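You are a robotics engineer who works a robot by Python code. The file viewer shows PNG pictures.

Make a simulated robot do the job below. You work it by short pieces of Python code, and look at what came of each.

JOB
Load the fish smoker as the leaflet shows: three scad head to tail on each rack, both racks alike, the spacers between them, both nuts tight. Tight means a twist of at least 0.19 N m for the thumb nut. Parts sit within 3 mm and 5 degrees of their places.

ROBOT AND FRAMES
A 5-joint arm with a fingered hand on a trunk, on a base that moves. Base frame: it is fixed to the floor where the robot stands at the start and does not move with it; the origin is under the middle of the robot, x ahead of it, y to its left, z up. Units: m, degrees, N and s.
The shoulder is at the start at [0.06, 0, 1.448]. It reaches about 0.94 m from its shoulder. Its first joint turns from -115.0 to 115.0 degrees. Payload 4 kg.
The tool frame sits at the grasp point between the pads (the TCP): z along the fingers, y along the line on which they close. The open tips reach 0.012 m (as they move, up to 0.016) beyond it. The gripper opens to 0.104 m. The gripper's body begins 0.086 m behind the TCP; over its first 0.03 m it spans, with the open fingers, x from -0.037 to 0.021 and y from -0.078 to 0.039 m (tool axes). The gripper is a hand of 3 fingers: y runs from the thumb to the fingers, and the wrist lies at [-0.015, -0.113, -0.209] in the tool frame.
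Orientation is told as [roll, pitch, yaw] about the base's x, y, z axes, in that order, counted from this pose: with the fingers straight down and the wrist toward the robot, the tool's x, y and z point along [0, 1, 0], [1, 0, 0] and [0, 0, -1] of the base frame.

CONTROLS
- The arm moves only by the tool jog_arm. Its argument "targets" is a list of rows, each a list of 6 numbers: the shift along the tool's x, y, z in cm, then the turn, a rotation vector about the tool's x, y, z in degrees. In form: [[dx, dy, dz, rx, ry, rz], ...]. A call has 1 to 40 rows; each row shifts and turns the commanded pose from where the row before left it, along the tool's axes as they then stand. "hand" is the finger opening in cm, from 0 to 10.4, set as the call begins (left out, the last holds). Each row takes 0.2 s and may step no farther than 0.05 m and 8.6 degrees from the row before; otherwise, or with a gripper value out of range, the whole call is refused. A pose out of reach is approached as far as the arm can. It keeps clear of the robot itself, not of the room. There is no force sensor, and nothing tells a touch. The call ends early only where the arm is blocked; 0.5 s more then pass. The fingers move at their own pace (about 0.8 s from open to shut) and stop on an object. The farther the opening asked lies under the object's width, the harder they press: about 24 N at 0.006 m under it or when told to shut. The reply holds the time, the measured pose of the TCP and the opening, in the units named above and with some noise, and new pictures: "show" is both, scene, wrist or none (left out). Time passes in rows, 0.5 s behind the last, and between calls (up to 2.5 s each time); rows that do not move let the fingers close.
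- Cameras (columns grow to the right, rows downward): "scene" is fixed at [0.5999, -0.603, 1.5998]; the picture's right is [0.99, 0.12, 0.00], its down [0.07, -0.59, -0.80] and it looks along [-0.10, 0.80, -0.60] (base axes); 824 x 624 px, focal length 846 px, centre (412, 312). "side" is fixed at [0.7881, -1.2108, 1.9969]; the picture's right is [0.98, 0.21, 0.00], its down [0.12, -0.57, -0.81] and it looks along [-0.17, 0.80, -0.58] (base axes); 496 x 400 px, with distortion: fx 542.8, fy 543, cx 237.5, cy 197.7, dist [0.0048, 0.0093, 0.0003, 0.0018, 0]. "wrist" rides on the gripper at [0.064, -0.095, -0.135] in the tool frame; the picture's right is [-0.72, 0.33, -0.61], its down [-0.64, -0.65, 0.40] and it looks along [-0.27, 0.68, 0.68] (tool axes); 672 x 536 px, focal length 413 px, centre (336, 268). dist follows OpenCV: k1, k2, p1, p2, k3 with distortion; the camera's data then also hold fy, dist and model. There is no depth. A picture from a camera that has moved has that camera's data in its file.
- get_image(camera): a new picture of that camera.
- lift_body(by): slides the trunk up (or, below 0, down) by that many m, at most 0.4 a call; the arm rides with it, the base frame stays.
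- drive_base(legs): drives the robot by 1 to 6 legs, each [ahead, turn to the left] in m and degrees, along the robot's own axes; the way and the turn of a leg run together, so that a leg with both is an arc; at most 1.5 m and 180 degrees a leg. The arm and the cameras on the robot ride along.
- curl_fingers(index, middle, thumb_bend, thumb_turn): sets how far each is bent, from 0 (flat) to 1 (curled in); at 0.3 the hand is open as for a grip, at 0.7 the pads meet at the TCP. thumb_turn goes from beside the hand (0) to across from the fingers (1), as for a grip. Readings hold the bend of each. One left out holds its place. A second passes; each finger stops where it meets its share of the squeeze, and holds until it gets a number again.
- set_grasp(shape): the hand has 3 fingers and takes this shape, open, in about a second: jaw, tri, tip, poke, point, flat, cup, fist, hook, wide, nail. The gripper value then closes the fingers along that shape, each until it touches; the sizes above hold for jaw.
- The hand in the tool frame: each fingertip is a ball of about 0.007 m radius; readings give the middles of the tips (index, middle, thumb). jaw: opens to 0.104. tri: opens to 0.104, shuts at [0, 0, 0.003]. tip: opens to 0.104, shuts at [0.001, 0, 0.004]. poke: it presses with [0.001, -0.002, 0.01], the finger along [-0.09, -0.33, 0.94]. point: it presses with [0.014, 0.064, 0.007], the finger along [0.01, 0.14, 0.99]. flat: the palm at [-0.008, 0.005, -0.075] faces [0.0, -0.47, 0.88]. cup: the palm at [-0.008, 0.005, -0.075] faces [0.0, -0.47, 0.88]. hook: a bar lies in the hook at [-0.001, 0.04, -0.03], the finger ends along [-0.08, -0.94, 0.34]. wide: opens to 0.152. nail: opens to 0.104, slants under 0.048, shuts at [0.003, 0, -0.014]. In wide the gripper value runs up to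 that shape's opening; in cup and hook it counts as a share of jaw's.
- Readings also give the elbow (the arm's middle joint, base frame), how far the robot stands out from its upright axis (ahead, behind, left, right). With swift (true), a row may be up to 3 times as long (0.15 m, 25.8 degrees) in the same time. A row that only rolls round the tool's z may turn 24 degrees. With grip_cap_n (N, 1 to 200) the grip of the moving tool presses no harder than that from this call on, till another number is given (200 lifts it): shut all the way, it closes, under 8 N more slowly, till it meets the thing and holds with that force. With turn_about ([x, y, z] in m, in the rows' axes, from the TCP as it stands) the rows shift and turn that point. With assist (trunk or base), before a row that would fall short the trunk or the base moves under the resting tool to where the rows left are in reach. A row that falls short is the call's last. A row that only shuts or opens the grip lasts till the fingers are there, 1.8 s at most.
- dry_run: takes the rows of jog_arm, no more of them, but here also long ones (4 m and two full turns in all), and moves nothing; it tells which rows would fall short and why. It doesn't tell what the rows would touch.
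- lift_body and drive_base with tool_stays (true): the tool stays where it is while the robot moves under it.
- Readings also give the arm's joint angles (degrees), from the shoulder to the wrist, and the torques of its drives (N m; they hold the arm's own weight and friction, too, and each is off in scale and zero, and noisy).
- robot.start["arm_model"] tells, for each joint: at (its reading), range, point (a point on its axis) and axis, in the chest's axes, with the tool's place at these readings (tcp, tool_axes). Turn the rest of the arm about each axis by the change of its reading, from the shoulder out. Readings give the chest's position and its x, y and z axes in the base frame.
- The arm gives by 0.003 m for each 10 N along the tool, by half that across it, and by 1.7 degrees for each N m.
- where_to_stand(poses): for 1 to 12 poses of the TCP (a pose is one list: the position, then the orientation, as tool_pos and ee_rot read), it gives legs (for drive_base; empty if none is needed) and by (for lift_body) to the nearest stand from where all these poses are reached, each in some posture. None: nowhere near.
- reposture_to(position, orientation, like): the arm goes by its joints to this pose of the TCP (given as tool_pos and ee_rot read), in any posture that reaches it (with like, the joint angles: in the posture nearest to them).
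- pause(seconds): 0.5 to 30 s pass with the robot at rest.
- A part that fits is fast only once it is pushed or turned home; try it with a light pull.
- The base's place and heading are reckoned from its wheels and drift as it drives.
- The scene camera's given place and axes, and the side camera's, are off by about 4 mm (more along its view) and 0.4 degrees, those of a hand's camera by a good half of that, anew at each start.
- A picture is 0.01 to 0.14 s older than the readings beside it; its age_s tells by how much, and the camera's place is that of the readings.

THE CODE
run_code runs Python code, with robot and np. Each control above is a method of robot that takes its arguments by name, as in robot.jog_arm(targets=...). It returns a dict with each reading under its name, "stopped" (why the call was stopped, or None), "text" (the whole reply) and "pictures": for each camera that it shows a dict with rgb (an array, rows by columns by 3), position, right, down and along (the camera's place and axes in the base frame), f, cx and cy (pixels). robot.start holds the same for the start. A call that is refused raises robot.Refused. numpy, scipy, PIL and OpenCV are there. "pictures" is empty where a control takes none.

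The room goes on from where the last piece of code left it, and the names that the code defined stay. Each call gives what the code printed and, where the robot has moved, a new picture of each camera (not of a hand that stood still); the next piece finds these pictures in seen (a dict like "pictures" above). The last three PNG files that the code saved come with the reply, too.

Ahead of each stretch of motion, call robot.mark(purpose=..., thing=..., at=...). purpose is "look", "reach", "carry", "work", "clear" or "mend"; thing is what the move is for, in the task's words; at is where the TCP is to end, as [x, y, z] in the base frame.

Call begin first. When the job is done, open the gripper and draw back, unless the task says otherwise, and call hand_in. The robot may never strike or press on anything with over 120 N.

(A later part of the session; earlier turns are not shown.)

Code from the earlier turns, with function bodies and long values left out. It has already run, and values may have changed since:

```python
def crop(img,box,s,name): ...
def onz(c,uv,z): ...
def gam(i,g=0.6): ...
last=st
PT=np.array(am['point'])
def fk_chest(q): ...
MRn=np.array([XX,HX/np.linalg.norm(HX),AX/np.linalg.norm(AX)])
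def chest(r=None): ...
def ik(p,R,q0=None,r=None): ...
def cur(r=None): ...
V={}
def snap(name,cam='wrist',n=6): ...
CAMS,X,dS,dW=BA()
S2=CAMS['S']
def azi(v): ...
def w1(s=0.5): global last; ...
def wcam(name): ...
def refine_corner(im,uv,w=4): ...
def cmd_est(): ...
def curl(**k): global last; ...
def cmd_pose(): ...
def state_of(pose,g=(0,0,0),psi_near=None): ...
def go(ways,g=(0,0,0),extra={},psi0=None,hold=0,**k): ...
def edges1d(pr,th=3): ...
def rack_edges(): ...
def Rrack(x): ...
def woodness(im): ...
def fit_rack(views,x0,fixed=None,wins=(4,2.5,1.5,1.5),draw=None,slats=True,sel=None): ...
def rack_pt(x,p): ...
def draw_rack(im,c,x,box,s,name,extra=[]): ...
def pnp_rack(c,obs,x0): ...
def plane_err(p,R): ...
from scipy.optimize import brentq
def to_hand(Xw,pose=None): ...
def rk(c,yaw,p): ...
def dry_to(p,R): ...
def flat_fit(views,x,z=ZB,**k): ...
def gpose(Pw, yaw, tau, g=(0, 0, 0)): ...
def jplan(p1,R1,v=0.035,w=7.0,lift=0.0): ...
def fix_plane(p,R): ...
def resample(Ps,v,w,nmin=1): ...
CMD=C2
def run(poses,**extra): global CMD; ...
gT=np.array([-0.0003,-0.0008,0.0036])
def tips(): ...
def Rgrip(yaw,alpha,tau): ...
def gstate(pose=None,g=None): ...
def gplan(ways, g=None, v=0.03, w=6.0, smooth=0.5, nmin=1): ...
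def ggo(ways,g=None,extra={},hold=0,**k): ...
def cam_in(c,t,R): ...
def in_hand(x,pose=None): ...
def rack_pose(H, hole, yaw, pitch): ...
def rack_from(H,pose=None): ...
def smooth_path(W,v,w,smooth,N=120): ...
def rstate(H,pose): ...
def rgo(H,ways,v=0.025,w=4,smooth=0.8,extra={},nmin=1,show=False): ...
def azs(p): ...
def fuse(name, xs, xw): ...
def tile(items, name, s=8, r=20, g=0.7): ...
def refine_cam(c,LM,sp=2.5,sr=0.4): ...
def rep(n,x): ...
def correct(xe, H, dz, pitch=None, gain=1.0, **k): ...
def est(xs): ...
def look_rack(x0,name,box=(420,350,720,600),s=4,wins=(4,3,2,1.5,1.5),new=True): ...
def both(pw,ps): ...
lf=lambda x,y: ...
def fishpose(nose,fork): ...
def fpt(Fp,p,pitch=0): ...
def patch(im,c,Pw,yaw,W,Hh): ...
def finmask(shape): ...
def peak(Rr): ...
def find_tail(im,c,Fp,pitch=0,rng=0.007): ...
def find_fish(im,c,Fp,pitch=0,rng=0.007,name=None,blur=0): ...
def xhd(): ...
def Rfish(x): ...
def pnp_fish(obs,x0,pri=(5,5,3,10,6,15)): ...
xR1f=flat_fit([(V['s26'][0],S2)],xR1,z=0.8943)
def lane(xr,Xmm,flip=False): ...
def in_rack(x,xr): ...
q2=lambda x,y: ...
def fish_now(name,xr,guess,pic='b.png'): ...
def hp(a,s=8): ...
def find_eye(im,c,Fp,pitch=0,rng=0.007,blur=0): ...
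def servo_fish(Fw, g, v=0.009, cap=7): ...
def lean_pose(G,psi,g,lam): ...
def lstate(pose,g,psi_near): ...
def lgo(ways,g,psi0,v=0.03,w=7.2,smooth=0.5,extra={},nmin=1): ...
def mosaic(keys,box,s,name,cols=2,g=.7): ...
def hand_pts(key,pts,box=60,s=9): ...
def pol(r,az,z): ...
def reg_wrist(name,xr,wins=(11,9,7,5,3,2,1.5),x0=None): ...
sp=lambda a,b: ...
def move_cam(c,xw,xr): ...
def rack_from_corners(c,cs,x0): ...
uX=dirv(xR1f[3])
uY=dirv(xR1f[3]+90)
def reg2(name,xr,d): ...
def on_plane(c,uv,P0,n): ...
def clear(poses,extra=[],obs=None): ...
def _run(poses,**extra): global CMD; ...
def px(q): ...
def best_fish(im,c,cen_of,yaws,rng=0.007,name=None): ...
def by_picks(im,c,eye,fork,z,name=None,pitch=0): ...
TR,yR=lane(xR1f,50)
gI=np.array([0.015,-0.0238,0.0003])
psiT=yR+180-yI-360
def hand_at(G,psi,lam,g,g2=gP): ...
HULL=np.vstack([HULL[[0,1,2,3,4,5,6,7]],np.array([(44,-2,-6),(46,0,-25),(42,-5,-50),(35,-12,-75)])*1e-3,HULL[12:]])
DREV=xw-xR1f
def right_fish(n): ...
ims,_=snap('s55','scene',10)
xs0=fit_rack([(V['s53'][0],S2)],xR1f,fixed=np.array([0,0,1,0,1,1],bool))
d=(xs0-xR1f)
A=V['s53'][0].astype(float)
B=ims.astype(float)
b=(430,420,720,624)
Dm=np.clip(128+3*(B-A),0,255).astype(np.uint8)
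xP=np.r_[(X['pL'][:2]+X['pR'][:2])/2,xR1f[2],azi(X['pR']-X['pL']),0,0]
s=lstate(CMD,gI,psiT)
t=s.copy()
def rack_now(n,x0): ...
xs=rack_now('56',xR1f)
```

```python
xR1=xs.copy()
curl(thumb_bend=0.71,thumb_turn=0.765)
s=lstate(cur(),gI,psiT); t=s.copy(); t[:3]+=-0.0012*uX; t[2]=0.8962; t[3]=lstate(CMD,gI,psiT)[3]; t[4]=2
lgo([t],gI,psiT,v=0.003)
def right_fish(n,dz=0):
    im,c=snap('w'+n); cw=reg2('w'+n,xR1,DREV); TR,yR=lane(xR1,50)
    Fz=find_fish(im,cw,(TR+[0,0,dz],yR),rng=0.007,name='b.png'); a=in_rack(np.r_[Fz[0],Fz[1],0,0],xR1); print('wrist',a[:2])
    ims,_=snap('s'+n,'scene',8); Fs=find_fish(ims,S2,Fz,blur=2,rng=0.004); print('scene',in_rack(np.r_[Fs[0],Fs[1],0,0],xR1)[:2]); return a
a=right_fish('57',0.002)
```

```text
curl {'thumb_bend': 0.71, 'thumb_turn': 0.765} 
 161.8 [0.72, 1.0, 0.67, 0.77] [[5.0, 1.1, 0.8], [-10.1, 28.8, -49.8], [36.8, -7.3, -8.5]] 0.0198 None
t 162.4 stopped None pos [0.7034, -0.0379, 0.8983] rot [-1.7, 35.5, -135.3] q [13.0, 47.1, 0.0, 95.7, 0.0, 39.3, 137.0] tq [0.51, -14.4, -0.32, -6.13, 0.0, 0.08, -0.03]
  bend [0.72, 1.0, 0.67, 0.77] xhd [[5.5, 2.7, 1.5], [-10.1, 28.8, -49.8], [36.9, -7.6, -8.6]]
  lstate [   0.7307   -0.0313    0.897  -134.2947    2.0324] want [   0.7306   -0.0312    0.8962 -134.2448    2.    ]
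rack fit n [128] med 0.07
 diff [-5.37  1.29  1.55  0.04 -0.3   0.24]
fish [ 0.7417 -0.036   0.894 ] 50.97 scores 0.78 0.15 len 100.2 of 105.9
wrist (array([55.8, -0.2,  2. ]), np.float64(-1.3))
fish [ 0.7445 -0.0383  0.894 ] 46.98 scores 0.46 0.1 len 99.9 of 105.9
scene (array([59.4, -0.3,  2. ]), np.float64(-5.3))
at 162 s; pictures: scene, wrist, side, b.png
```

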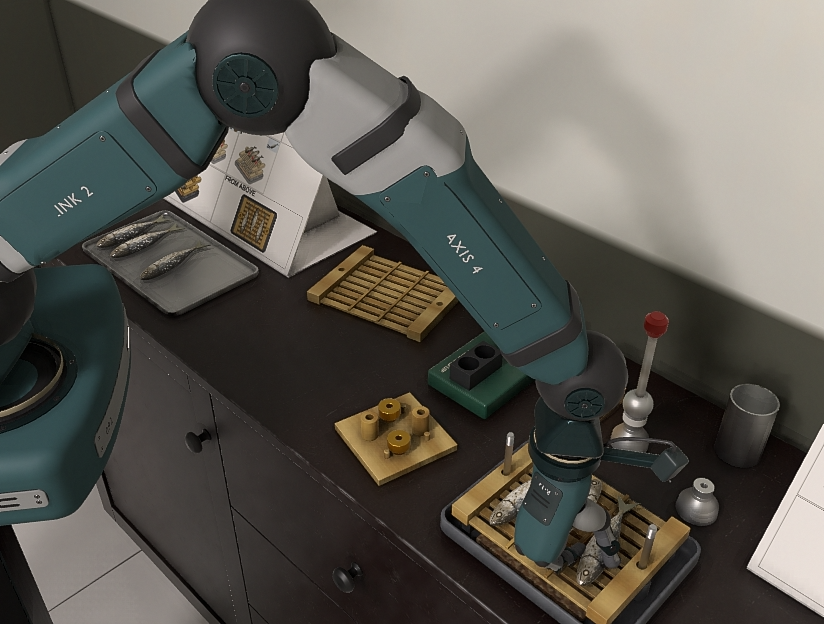

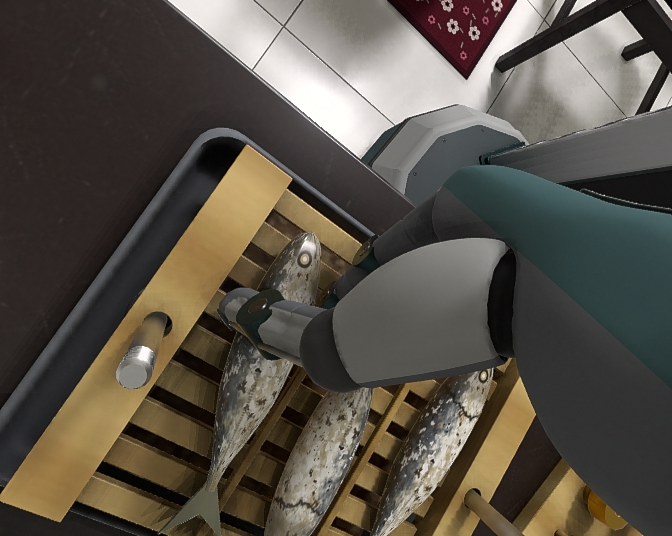

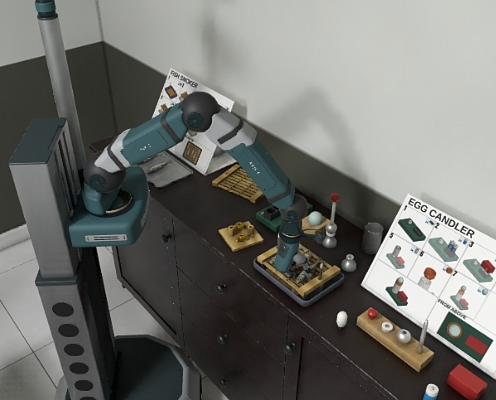

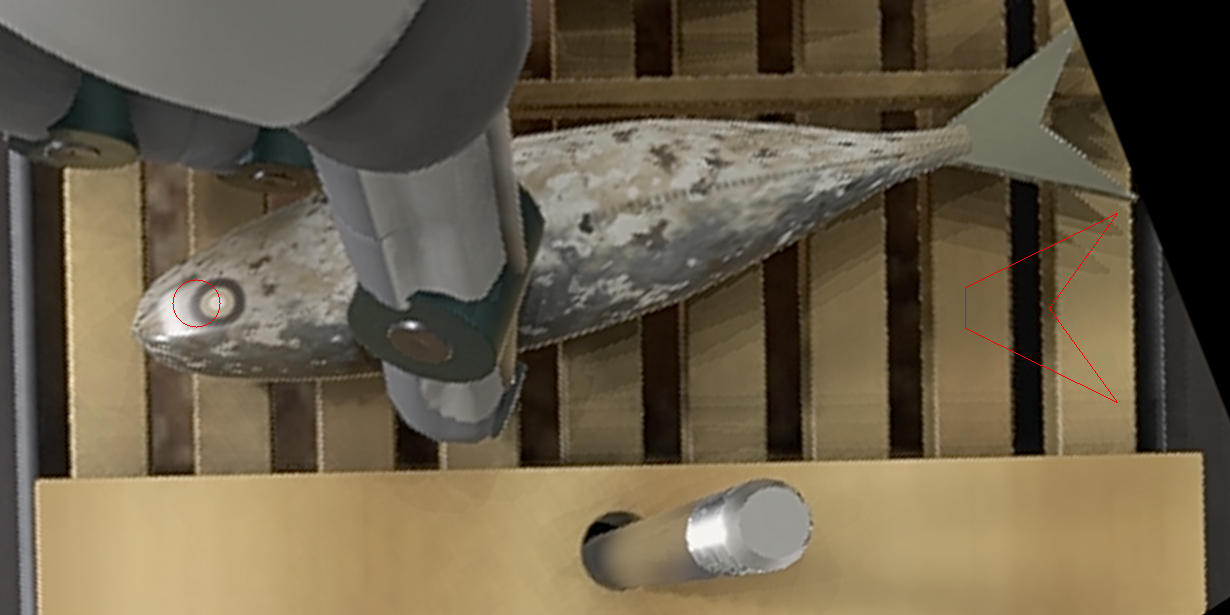

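```python
im=V['w57'][0]; cw=reg2('w57',xR1,DREV); TR,yR=lane(xR1,50)
for dz in (0.001,0.003):
    Fz=by_picks(im,cw,(305.5,259),(203,516),TR[2]+dz,name='b.png'); print(in_rack(np.r_[Fz[0],Fz[1],0,0],xR1)[:2])
    Fs=find_fish(V['s57'][0],S2,Fz,blur=2,rng=0.003); print('scene',in_rack(np.r_[Fs[0],Fs[1],0,0],xR1)[:2])
```

```text
rack fit n [128] med 0.07
 diff [-5.37  1.29  1.55  0.04 -0.3   0.24]
fish [ 0.7329 -0.0275  0.893 ] 63.81 scores 0.76 0.9 len 105.5 of 105.9
(array([43.6,  1.1,  1. ]), np.float64(11.5))
fish [ 0.7334 -0.0267  0.893 ] 64.11 scores 0.73 0.88 len 103.2 of 105.9
scene (array([43.6,  2. ,  1. ]), np.float64(11.8))
fish [ 0.7331 -0.0282  0.895 ] 63.82 scores 0.76 0.9 len 104.3 of 105.9
(array([44.3,  0.7,  3. ]), np.float64(11.5))
fish [ 0.733  -0.0284  0.895 ] 64.12 scores 0.73 0.88 len 102.9 of 105.9
scene (array([44.3,  0.5,  3. ]), np.float64(11.8))
at 162 s; pictures: b.png
```

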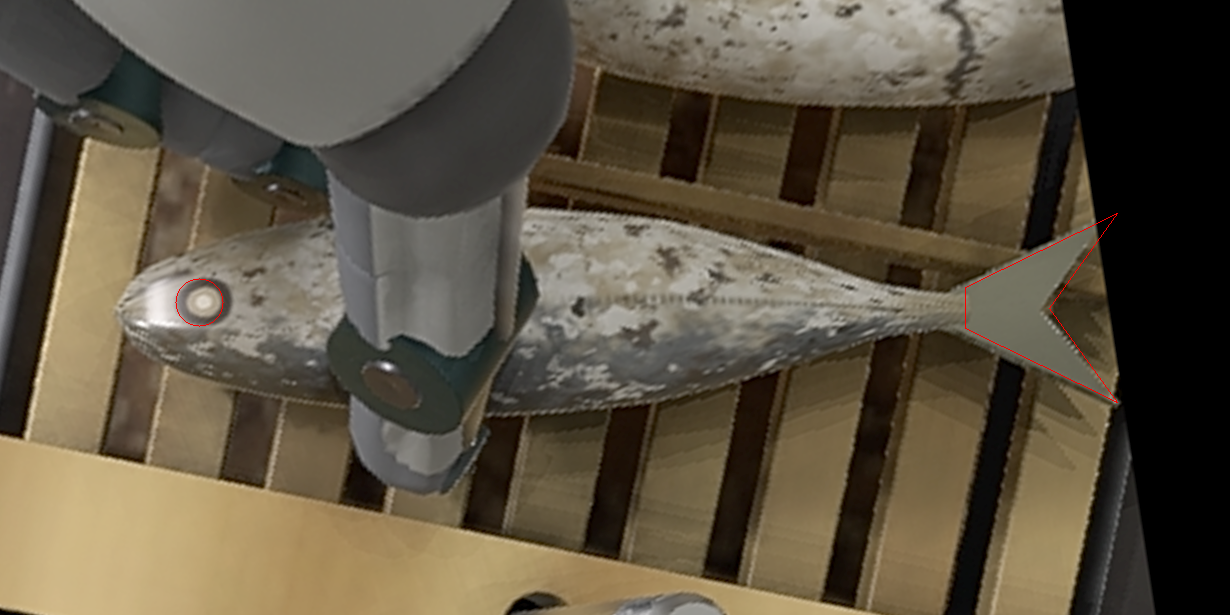

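```python
c0=wcam('w57'); Fh=by_picks(im,c0,(305.5,259),(203,516),TR[2]+0.0025+0.0015); gI=to_hand(Fh[0]); print((gI*1000).round(1))
gPin=np.array([0.021,-0.003,gI[2]])
s=lstate(CMD,gI,psiT); t=s.copy(); t[:3]+=0.0037*uX-0.0006*uY; t[3]-=10.6; t[4]=8
# keep the pinch's height, 1 mm lower
pa=hand_at(s[:3],s[3],s[4],gI,gPin); pb=hand_at(t[:3],t[3],t[4],gI,gPin); t[2]+=pa[2]-pb[2]-0.0008; print(s.round(4),t.round(4))
lgo([t],gI,psiT,v=0.006,w=4)
a=right_fish('58',0.0)
```

```text
fish [ 0.7277 -0.0265  0.896 ] 63.91 scores 0.76 0.9 len 104.9 of 105.9
[  9.5 -25.2   1.4]
[   0.7275   -0.0264    0.8952 -134.2448    2.    ] [   0.7301   -0.0291    0.8929 -144.8448    8.    ]
t 163.6 stopped None pos [0.7042, -0.036, 0.8988] rot [-4.7, 30.3, -147.6] q [12.0, 49.5, 0.0, 90.0, 0.0, 48.4, 148.7] tq [0.09, -14.77, -0.63, -6.71, 0.04, 0.12, 0.0]
  bend [0.72, 1.0, 0.67, 0.77] xhd [[4.7, 2.1, 1.6], [-10.1, 28.8, -49.8], [35.6, -6.1, -8.6]]
  lstate [   0.7298   -0.0294    0.8938 -144.9882    7.7563] want [   0.7301   -0.0291    0.8929 -144.8448    8.    ]
rack fit n [117] med 0.15
 diff [-5.77  0.08 -0.45  0.02 -0.22  0.14]
fish [ 0.7355 -0.0305  0.892 ] 52.85 scores 0.75 0.84 len 106.9 of 105.9
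wrist (array([47.5,  0.3,  0. ]), np.float64(0.5))
fish [ 0.7352 -0.0308  0.892 ] 52.72 scores 0.75 0.86 len 99.9 of 105.9
scene (array([47.5, -0.1,  0. ]), np.float64(0.4))
at 164 s; pictures: scene, wrist, side, b.png
```

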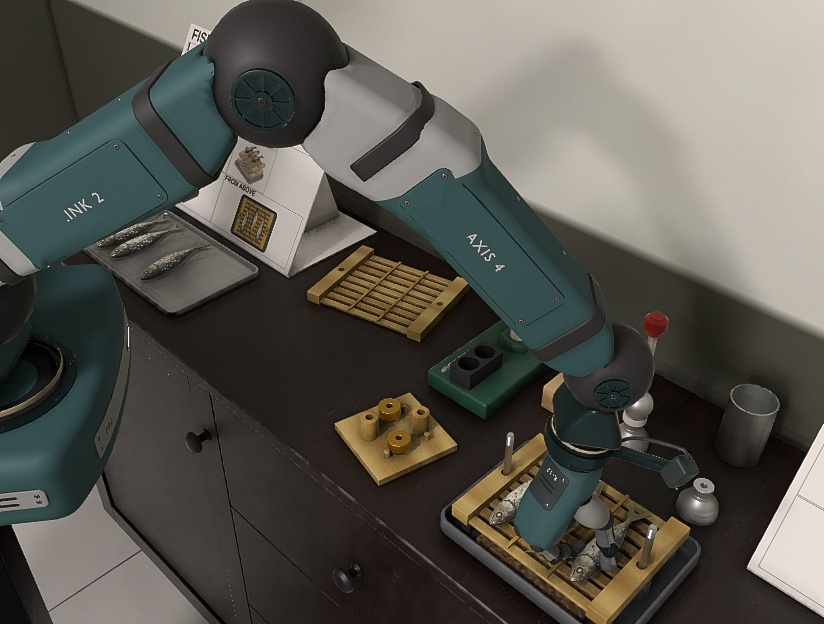

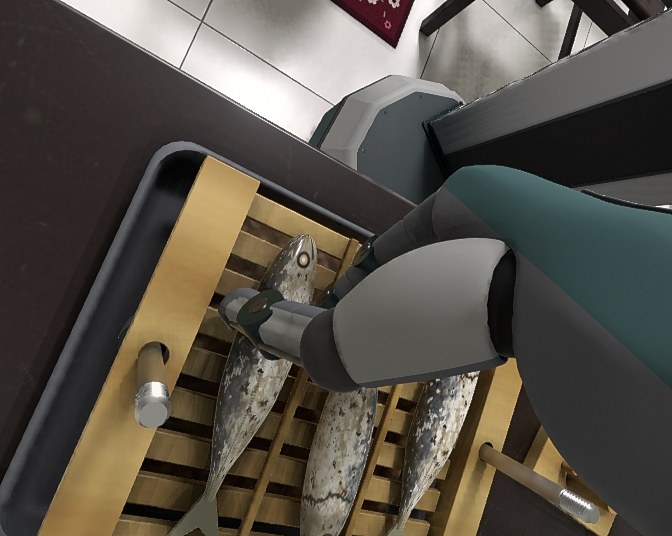

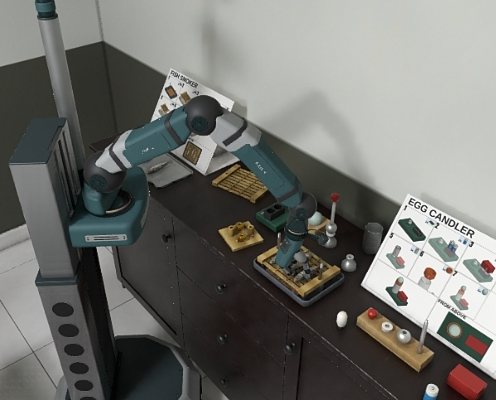

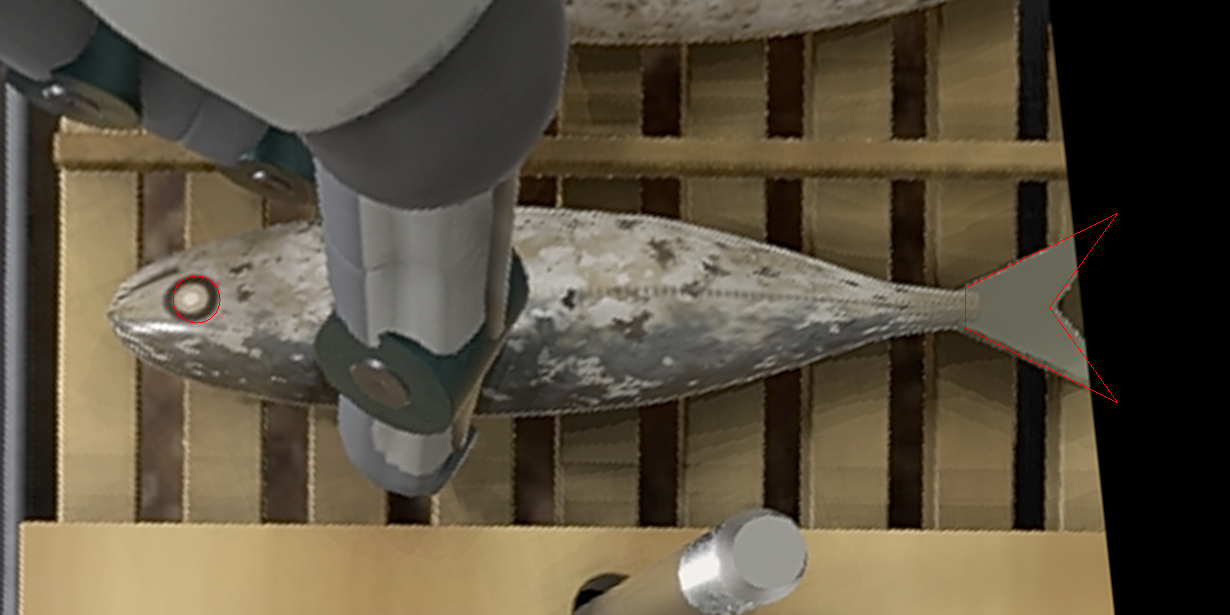

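```python
robot.mark(purpose='clear',thing='scad 3',at=[0.70,-0.035,0.98])
curl(thumb_bend=0.63,thumb_turn=0.70)
a=right_fish('59',0.0); xs=rack_now('59',xR1)
```

```text
curl {'thumb_bend': 0.63, 'thumb_turn': 0.7} 
 164.9 [0.73, 1.0, 0.63, 0.74] [[4.7, 2.1, 1.6], [-10.1, 28.8, -49.8], [39.8, -12.0, -13.8]] 0.0261 None
rack fit n [113] med 0.16
 diff [-5.92  0.16 -0.42  0.08 -0.2   0.13]
fish [ 0.7367 -0.0313  0.892 ] 55.25 scores 0.74 0.85 len 105.9 of 105.9
wrist (array([49. ,  0.4,  0. ]), np.float64(2.9))
fish [ 0.7371 -0.031   0.892 ] 55.19 scores 0.73 0.88 len 105.3 of 105.9
scene (array([49.1,  0.9,  0. ]), np.float64(2.9))
rack fit n [155] med 0.09
rack vs posts [-1.17 -0.16] -0.15
at 165 s; pictures: scene, wrist, side, b.png
```

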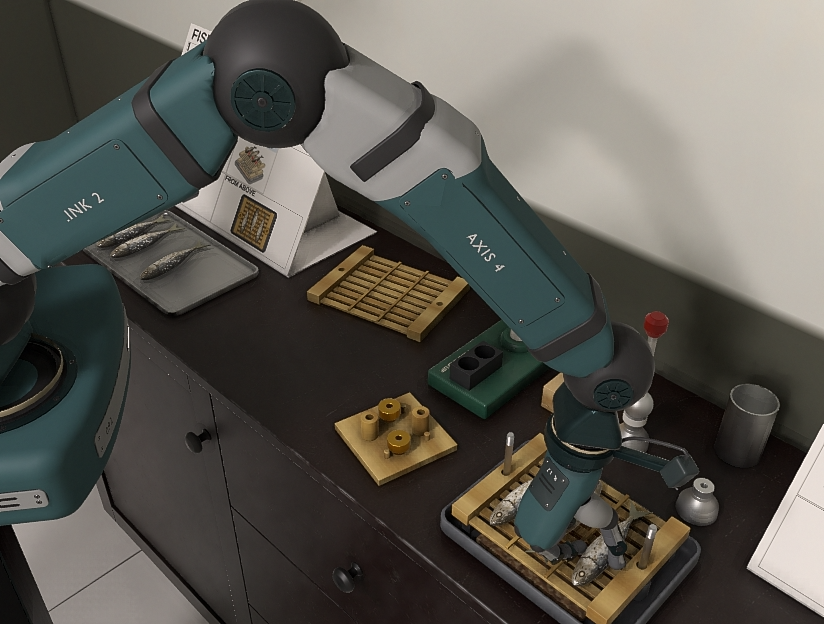

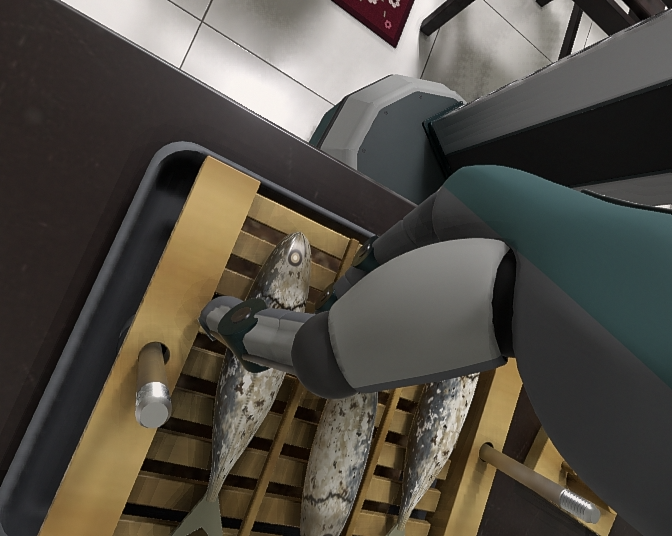

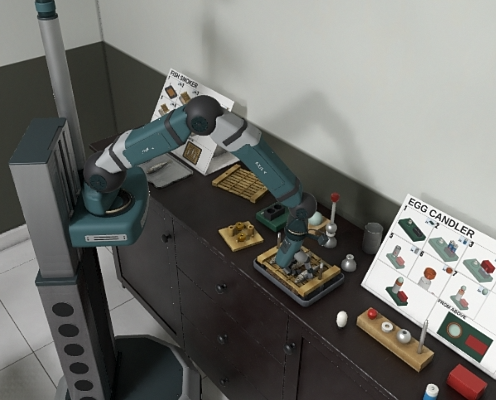

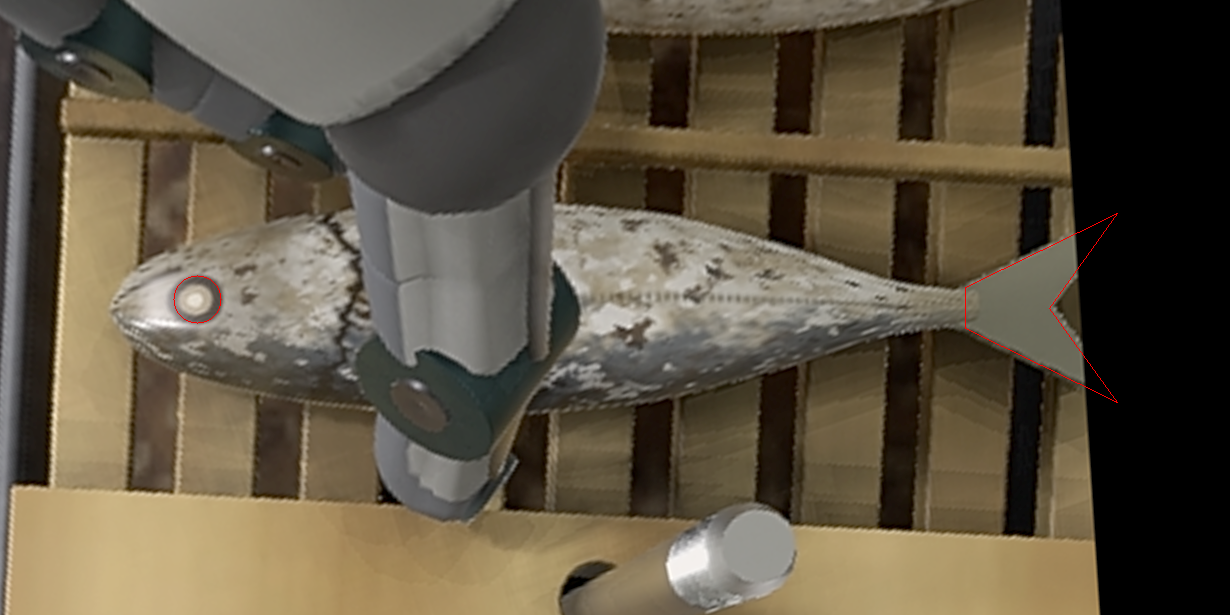

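```python
xR1=xs.copy(); OFF=np.array([0.0059,-0.0002,0]); gX=np.array([0.0048,0.002,0.0016])
def at_rack(Xm,Ym,z): 
    q=rack_pt(xR1,(Xm,Ym,0))-OFF; return [q[0],q[1],z]
s=lstate(CMD,gX,psiT); print(((s[:3]+OFF-xR1[:3])@Rrack(xR1)*1000).round(1),s[3:])
robot.mark(purpose='mend',thing='lower rack (centre it on its posts)',at=at_rack(72,-62,0.895))
ways=[[*(s[:3]-0.001*uX+[0,0,0.02]),s[3],s[4]],at_rack(45,-50,0.918)+[-135,3],at_rack(66.3,-62,0.912)+[-127.6,0],at_rack(66.3,-62,0.8945)+[-127.6,0]]
D=smooth_path([s]+ways,0.012,5,0.5,N=200); poses=resample([lean_pose(a[:3],a[3],gX,a[4]) for a in D],0.012,5,1); print(len(poses),clear(poses))
run(poses,grip_cap_n=200)
im,c=snap('w60'); ims,_=snap('s60','scene')
cw=reg2('w60',xR1,DREV); sh=cw['position']-wcam('w60')['position']; p,R=cur(); print('index',((p+sh+R@MRn.T@gX-xR1[:3])@Rrack(xR1)*1000).round(1))
crop(gam(ims,.7),(520,480,720,624),6,'a.png')
```

```text
[ 34.9 -22.9   1.8] [-144.8448    8.    ]
8 {'leaf': (np.float64(636.7), 0), 'rod': (np.float64(177.4), 0), 'posts': (np.float64(31.0), 0)}
t 166.9 stopped None pos [0.7019, -0.0875, 0.8971] rot [-0.1, 36.9, -127.7] q [18.9, 46.5, 0.0, 97.2, 0.0, 36.4, 124.3] tq [-0.19, -14.18, -0.58, -6.38, 0.07, -0.11, -0.04]
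  bend [0.73, 1.0, 0.66, 0.75] xhd [[4.7, 2.1, 1.6], [-10.1, 28.8, -49.8], [38.3, -15.0, -12.4]]
rack fit n [90] med 0.08
 diff [-5.94 -0.22 -0.26  0.13 -0.14  0.01]
index [ 65.3 -63.9   0.9]
at 167 s; pictures: scene, wrist, side, a.png
```

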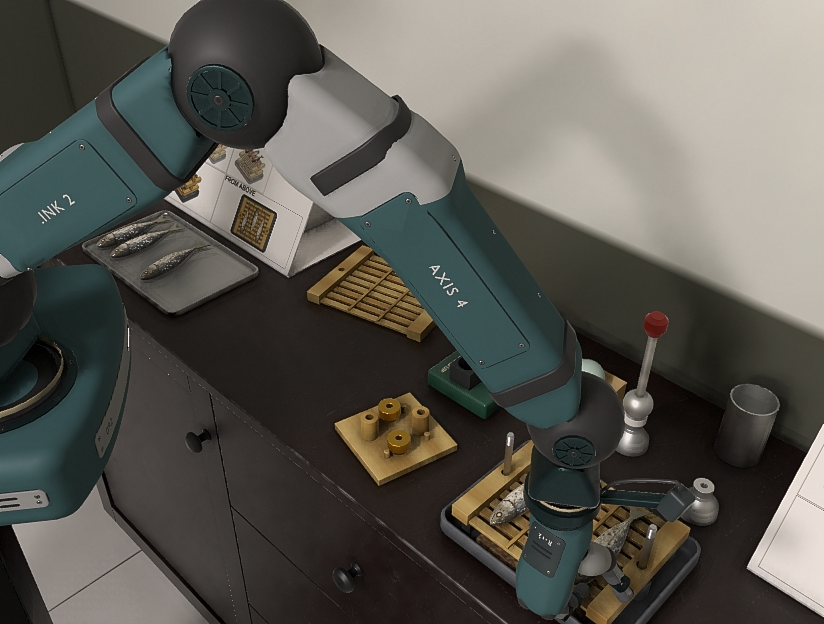

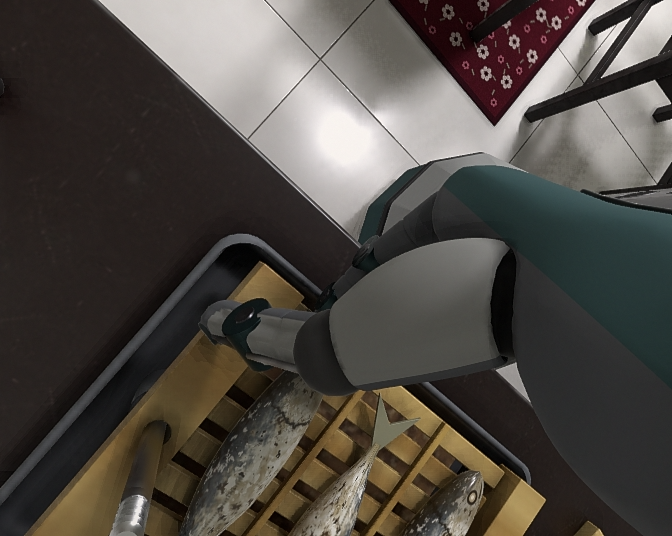

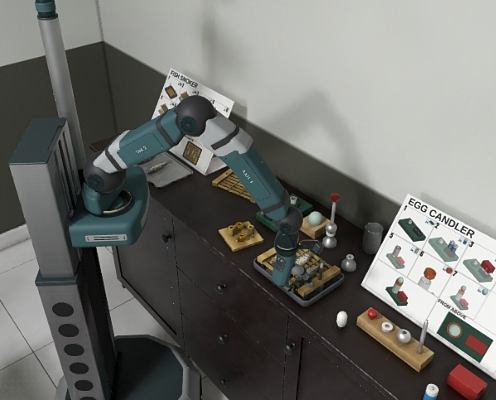

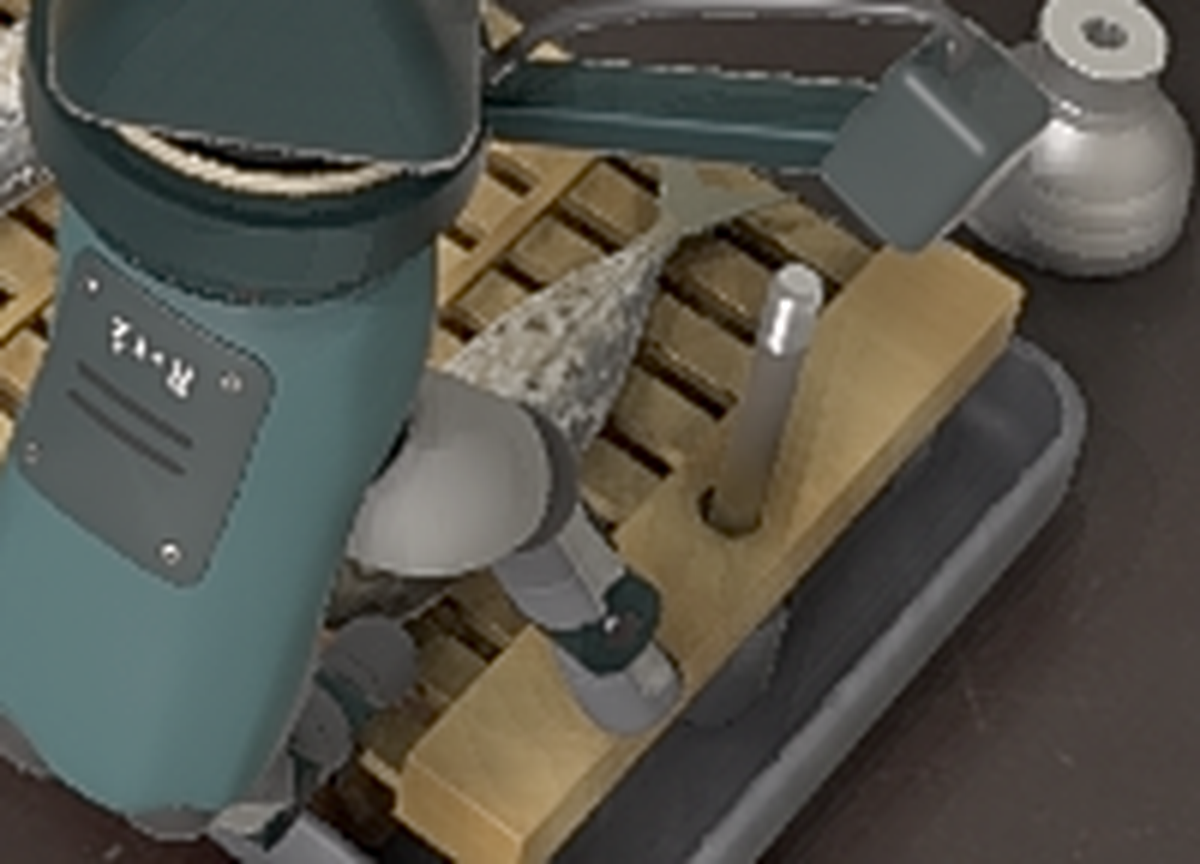

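```python
for z in (-0.003,0): print(((onz(S2,np.array([581.7,590.]),xR1[2]+z)-xR1[:3])@Rrack(xR1)*1000).round(1))
s=lstate(CMD,gX,-127.6); t=s.copy(); t[:3]+=0.0062*uX; t[2]-=0.0012
lgo([t],gX,-127.6,v=0.0025)
xs=rack_now('61',xR1)
crop(gam(V['s61'][0],.7),(520,480,720,624),6,'a.png')
```

```text
[ 61.1 -63.8  -3.3]
[ 62.1 -65.7  -0.3]
t 167.7 stopped None pos [0.7083, -0.09, 0.897] rot [-0.1, 36.9, -127.7] q [19.3, 47.1, 0.0, 96.0, 0.0, 37.0, 124.0] tq [0.51, -14.28, -0.72, -6.1, -0.01, -0.17, -0.06]
  bend [0.73, 1.0, 0.66, 0.75] xhd [[4.7, 2.1, 1.6], [-10.1, 28.8, -49.8], [38.3, -15.0, -12.4]]
  lstate [   0.7109   -0.0945    0.8954 -127.6399    0.1225] want [   0.7114   -0.0948    0.8933 -127.6      -0.    ]
rack fit n [118] med 0.09
rack vs posts [-1.16 -0.06] -0.13
at 168 s; pictures: scene, wrist, side, a.png
```

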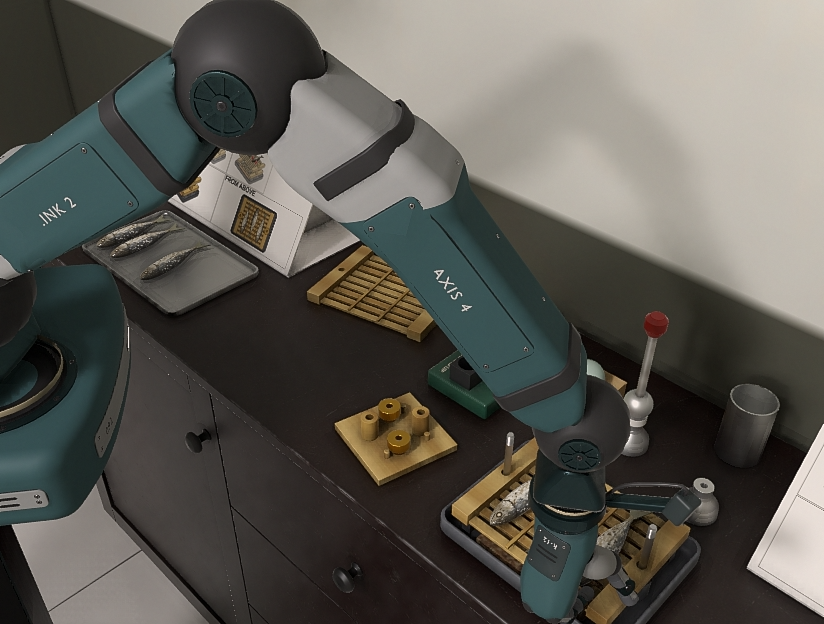

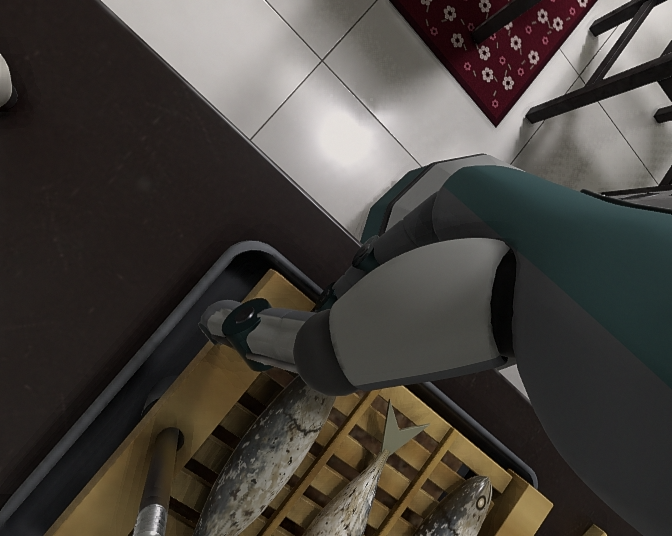

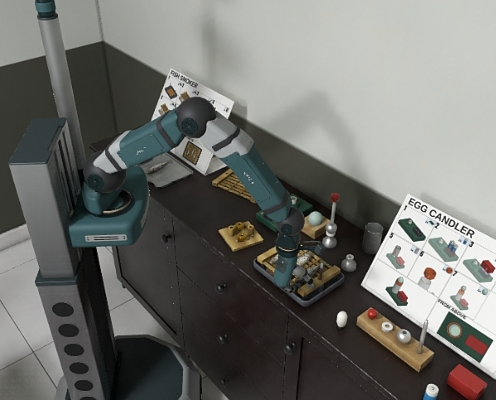

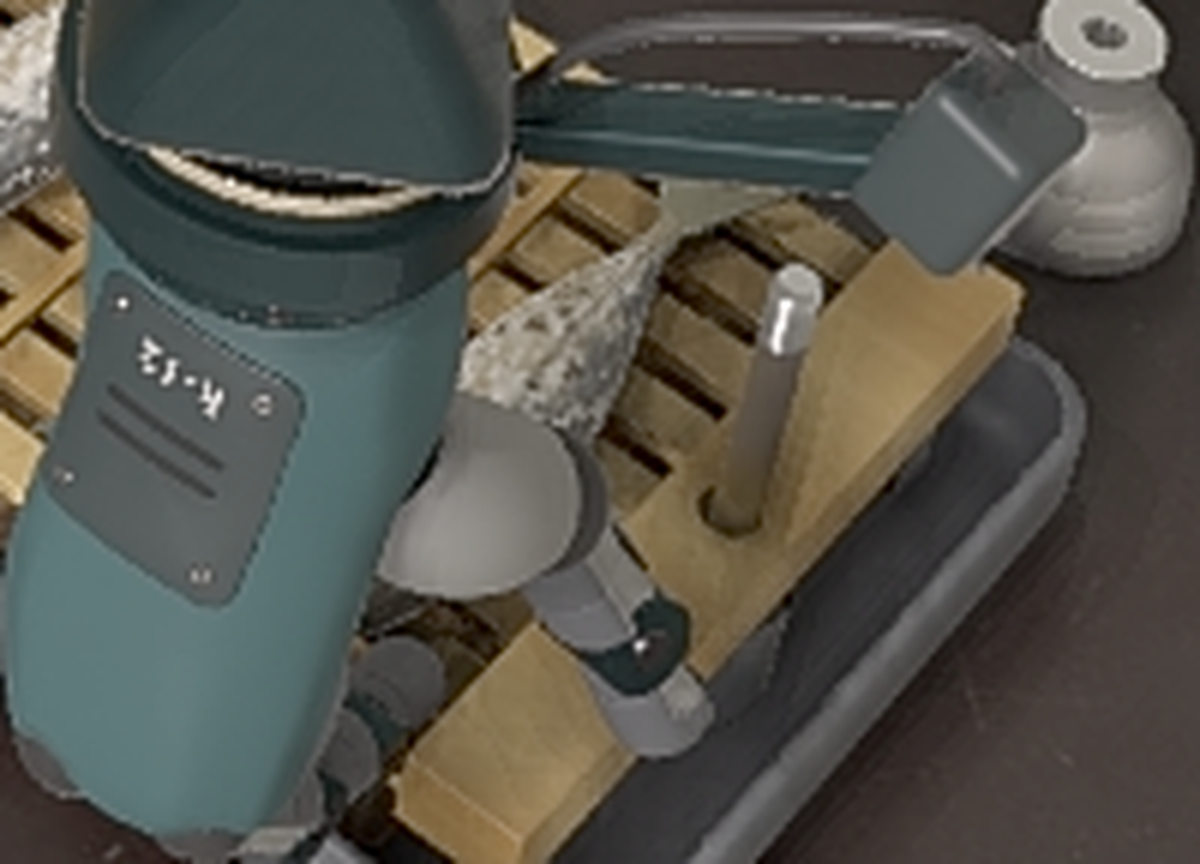

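```python
s=lstate(CMD,gX,-127.6); t=s.copy(); t[:3]+=0.0042*uX
lgo([t],gX,-127.6,v=0.002)
xs=rack_now('62',xR1)
crop(gam(V['s62'][0],.7),(520,480,720,624),6,'a.png')
```

```text
t 168.4 stopped None pos [0.7106, -0.093, 0.8959] rot [-0.1, 36.9, -127.7] q [19.6, 47.6, 0.0, 95.2, 0.0, 37.3, 123.7] tq [1.11, -14.5, -0.53, -6.43, 0.1, -0.18, -0.01]
  bend [0.73, 1.0, 0.66, 0.75] xhd [[4.7, 2.1, 1.6], [-10.1, 28.8, -49.8], [38.3, -15.0, -12.4]]
  lstate [   0.7132   -0.0975    0.8943 -127.6399    0.1223] want [   0.7147   -0.0974    0.8933 -127.6      -0.    ]
rack fit n [117] med 0.11
rack vs posts [0.44 0.05] 0.32
at 168 s; pictures: scene, wrist, side, a.png
```

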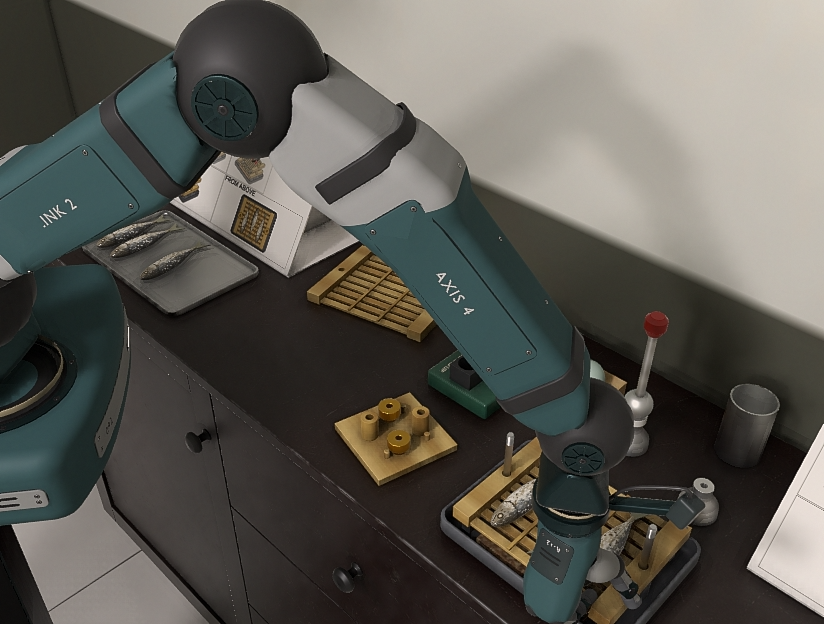

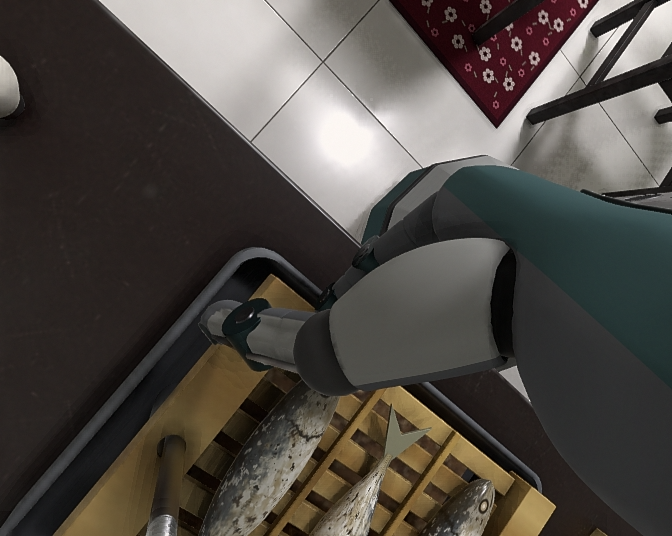

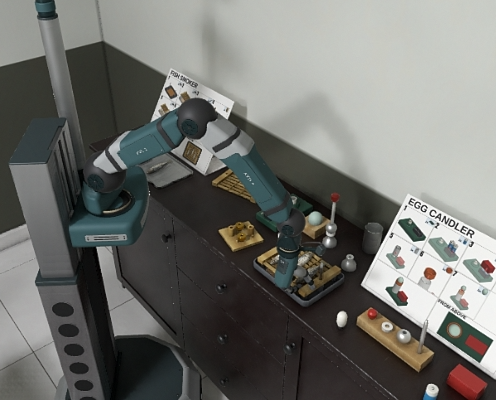

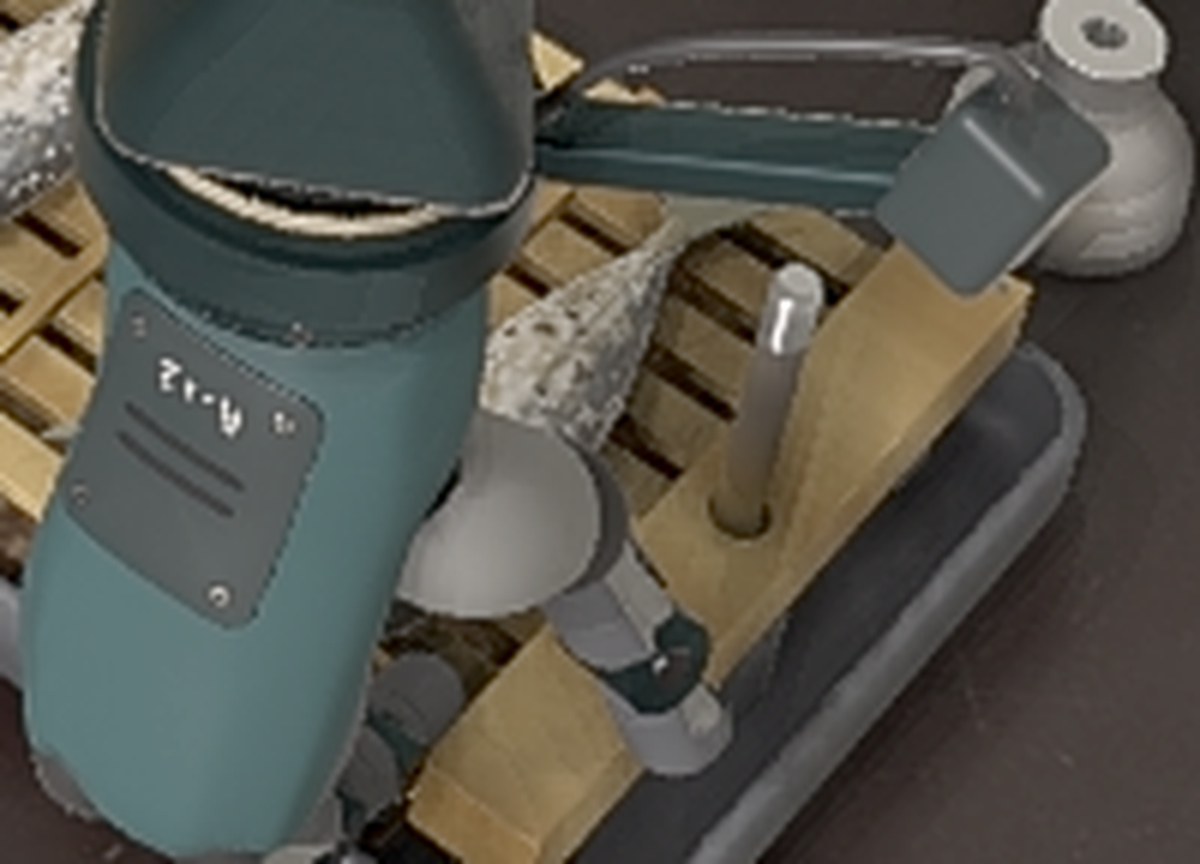

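```python
xR1=xs.copy()
def apose(Pw,al,tau=0,g=None):
    g=gT if g is None else g; Pw=np.asarray(Pw,float); a0=azs(Pw)
    f=lambda y: plane_err(Pw-Rgrip(y,al,tau)@g,Rgrip(y,al,tau))
    yaw=brentq(f,a0-80,a0+80); R=Rgrip(yaw,al,tau); return Pw-R@g,R
for al in (-12,12):
  for k in('sp1','sp2'):
    P=X[k].copy(); P[2]=0.8825; p,R=apose(P,al); q,e,er=ik(p,R,[-10,40,0,120,0,0,0,0][:7]); print(al,k,gstate((p,R)).round(3),azs(P).round(1),q.round(1),round(e,2),'up in tool',(R.T@[0,0,1]).round(2))
print(robot.start['arm_model'] if len(str(robot.start['arm_model']))<1500 else str(robot.start['arm_model'])[:1500])
```

```text
Traceback (most recent call last):
  File "code121", line 8, in <module>
    P=X[k].copy(); P[2]=0.8825; p,R=apose(P,al); q,e,er=ik(p,R,[-10,40,0,120,0,0,0,0][:7]); print(al,k,gstate((p,R)).round(3),azs(P).round(1),q.round(1),round(e,2),'up in tool',(R.T@[0,0,1]).round(2))
                                                        ~~^^^^^^^^^^^^^^^^^^^^^^^^^^^^^^^^
  File "code14", line 18, in ik
    s=least_squares(f,q0[idx]); q=q0.copy(); q[idx]=s.x; return q,np.linalg.norm(s.fun[:3]),np.linalg.norm(s.fun[3:])/3
  File "code14", line 17, in f
    q=q0.copy(); q[idx]=x; pp,RR=fk(q,r); return np.r_[(pp-p)*1000,np.degrees(Rot.from_matrix(RR@R.T).as_rotvec())*3]
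                                 ~~^^^^^
TypeError: 'tuple' object is not callable
at 168 s; pictures: none, as the robot has not moved
```

```python
import linecache
def fk(q,r=None):
    c,C=chest(r); p,R=fk_chest(q); return c+C@p,C@R
print(fk(last['joint angles'])[0],cur()[0])
for al in (-12,12):
  for k in('sp1','sp2','pR','pL'):
    P=X[k].copy(); P[2]=0.8825 if k[0]=='s' else 0.92; p,R=apose(P,al); q,e,er=ik(p,R,[-10,40,0,120,0,0,0]); print(al,k,gstate((p,R)).round(3),azs(P).round(1),q.round(1),round(e,2),'up in tool',(R.T@[0,0,1]).round(2), lstate((p,R),MRn@gT,0).round(2)[3:])
```

```text
[ 0.7108 -0.0926  0.8962] [ 0.7106 -0.093   0.8959]
-12 sp1 [  0.463   0.125   0.882  48.629  -0.    -12.   ] 33.4 [-17.5  34.4   0.  147.5   0.  -40.5 -19.4] 0.01 up in tool [-0.21  0.   -0.98] [ 52.66 -38.63]
-12 sp2 [  0.524   0.142   0.882  46.081  -0.    -12.   ] 30.8 [-14.9  36.3   0.  137.3   0.  -32.1 -19.4] 0.0 up in tool [-0.21  0.   -0.98] [ 50.11 -38.63]
-12 pR [  0.768  -0.055   0.92   17.252  -0.    -12.   ] 1.9 [ 13.9  44.6   0.  101.7   0.   -4.9 -19.4] 0.0 up in tool [-0.21  0.   -0.98] [ 21.28 -38.63]
-12 pL [  0.63    0.051   0.92   30.366  -0.    -12.   ] 15.1 [  0.8  33.4   0.  127.2   0.  -19.2 -19.4] 0.0 up in tool [-0.21  0.   -0.98] [ 34.39 -38.63]
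12 sp1 [ 0.463  0.125  0.882 13.793 -0.    12.   ] 33.4 [-13.5  35.7   0.  148.5   0.  -42.9  19.5] 0.01 up in tool [ 0.21  0.   -0.98] [  9.76 -38.63]
12 sp2 [ 0.524  0.142  0.882 11.808 -0.    12.   ] 30.8 [-11.5  37.2   0.  138.4   0.  -34.2  19.5] 0.01 up in tool [ 0.21  0.   -0.98] [  7.78 -38.63]
12 pR [  0.768  -0.055   0.92  -15.981  -0.     12.   ] 1.9 [ 16.3  44.6   0.  103.4   0.   -6.6  19.5] 0.0 up in tool [ 0.21  0.   -0.98] [-20.01 -38.63]
12 pL [ 0.63   0.051  0.92  -3.464 -0.    12.   ] 15.1 [  3.8  33.7   0.  128.6   0.  -21.   19.5] 0.0 up in tool [ 0.21  0.   -0.98] [ -7.49 -38.63]
at 168 s; pictures: none, as the robot has not moved
```

```python
for tau in (0,5,8,12):
  out=[]
  for dz in (0,0.03,-0.03,-0.06):
    P=X['sp1'].copy(); P[2]=0.8825+dz; p,R=apose(P,10,tau); q,e,er=ik(p,R,[-10,40,0,120,0,0,0]); out.append(q[3].round(1))
  print(tau,out,gstate((p,R))[3].round(1))
print(last['chest position'],chest()[0]+chest()[1]@PT[1])
```

```text
0 [np.float64(148.2), np.float64(149.9), np.float64(145.9), np.float64(143.1)] 16.5
5 [np.float64(145.9), np.float64(147.4), np.float64(143.8), np.float64(141.3)] 14.7
8 [np.float64(144.4), np.float64(145.8), np.float64(142.5), np.float64(140.1)] 13.3
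12 [np.float64(142.3), np.float64(143.5), np.float64(140.5), np.float64(138.3)] 10.9
[0.1012, -0.0923, 1.1903] [ 0.159  -0.0761  1.1904]
at 168 s; pictures: none, as the robot has not moved
```

```python
AL,TAU=10,9; gTh=MRn@gT
PS=X['sp2'].copy(); PS[2]=0.8812
hov=lstate(apose(PS+[0,0,0.028],AL,TAU),gTh,0); print(hov.round(3))
s=lstate(CMD,gTh,-127.6)
robot.mark(purpose='reach',thing='first spacer',at=[float(v) for v in apose(PS,AL,TAU)[0]])
w0=[*(s[:3]-0.003*uX),s[3],0]; w1_=[*(s[:3]-0.003*uX+[0,0,0.025]),s[3],0]; w2=[0.675,-0.085,0.945,-112,-3]
pa=[lean_pose(np.array(w0[:3]),w0[3],gTh,0)]
D=smooth_path([w0,w1_,w2],0.02,7.2,0.5,N=100); pa+=resample([lean_pose(a[:3],a[3],gTh,a[4]) for a in D],0.02,7.2,1)
D=smooth_path([w2,[0.59,-0.02,0.975,-65,-14],[0.535,0.09,0.96,-12,-26],[hov[0],hov[1],hov[2]+0.015,hov[3],hov[4]],list(hov)],0.03,7.2,0.5,N=200); pb=resample([lean_pose(a[:3],a[3],gTh,a[4]) for a in D],0.03,7.2,1)
HULL=np.vstack([HULL,np.array([(0,-30,-14),(0,22,26),(0,45,12)])*1e-3])
print(len(pa),len(pb),clear(pa),clear(pb))
run(pa); run(pb,hand=3.2)
im,c=snap('w63'); ims,_=snap('s63','scene',8)
print(gstate().round(4),(np.array(last['fingertips'])*1000).round(1))
```

```text
[  0.524   0.142   0.909   6.732 -29.43 ]
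5 18 {'leaf': (np.float64(665.9), 4), 'rod': (np.float64(221.4), 0), 'posts': (np.float64(41.7), 0)} {'leaf': (np.float64(357.3), 17), 'rod': (np.float64(179.3), 16), 'posts': (np.float64(42.1), 12)}
t 169.8 stopped None pos [0.6717, -0.0886, 0.9484] rot [3.8, 37.8, -109.7] q [20.3, 36.3, 0.0, 106.4, 0.0, 34.2, 107.4] tq [0.54, -12.61, -0.59, -6.75, 0.07, -0.07, -0.05]
  bend [0.73, 1.0, 0.66, 0.75] xhd [[4.7, 2.1, 1.6], [-10.1, 28.8, -49.8], [38.3, -15.0, -12.4]]
t 173.9 stopped None pos [0.5247, 0.1427, 0.9115] rot [10.1, 9.0, 10.6] q [-11.5, 30.5, 0.0, 134.1, 0.0, -14.0, 20.7] tq [-0.17, -10.46, -0.74, -3.65, 0.03, -0.47, -0.07]
  bend [0.57, 0.93, 0.57, 1.0] xhd [[-0.4, 15.9, 17.1], [-8.4, 25.7, -40.5], [-0.1, -21.4, -12.5]]
[ 0.5233  0.1428  0.9081 10.6     9.     10.1   ] [[ -0.4  23.    4.1]
 [ -8.4  -3.9 -47.8]
 [ -0.1 -24.6   2.9]]
at 174 s; pictures: scene, wrist, side
```

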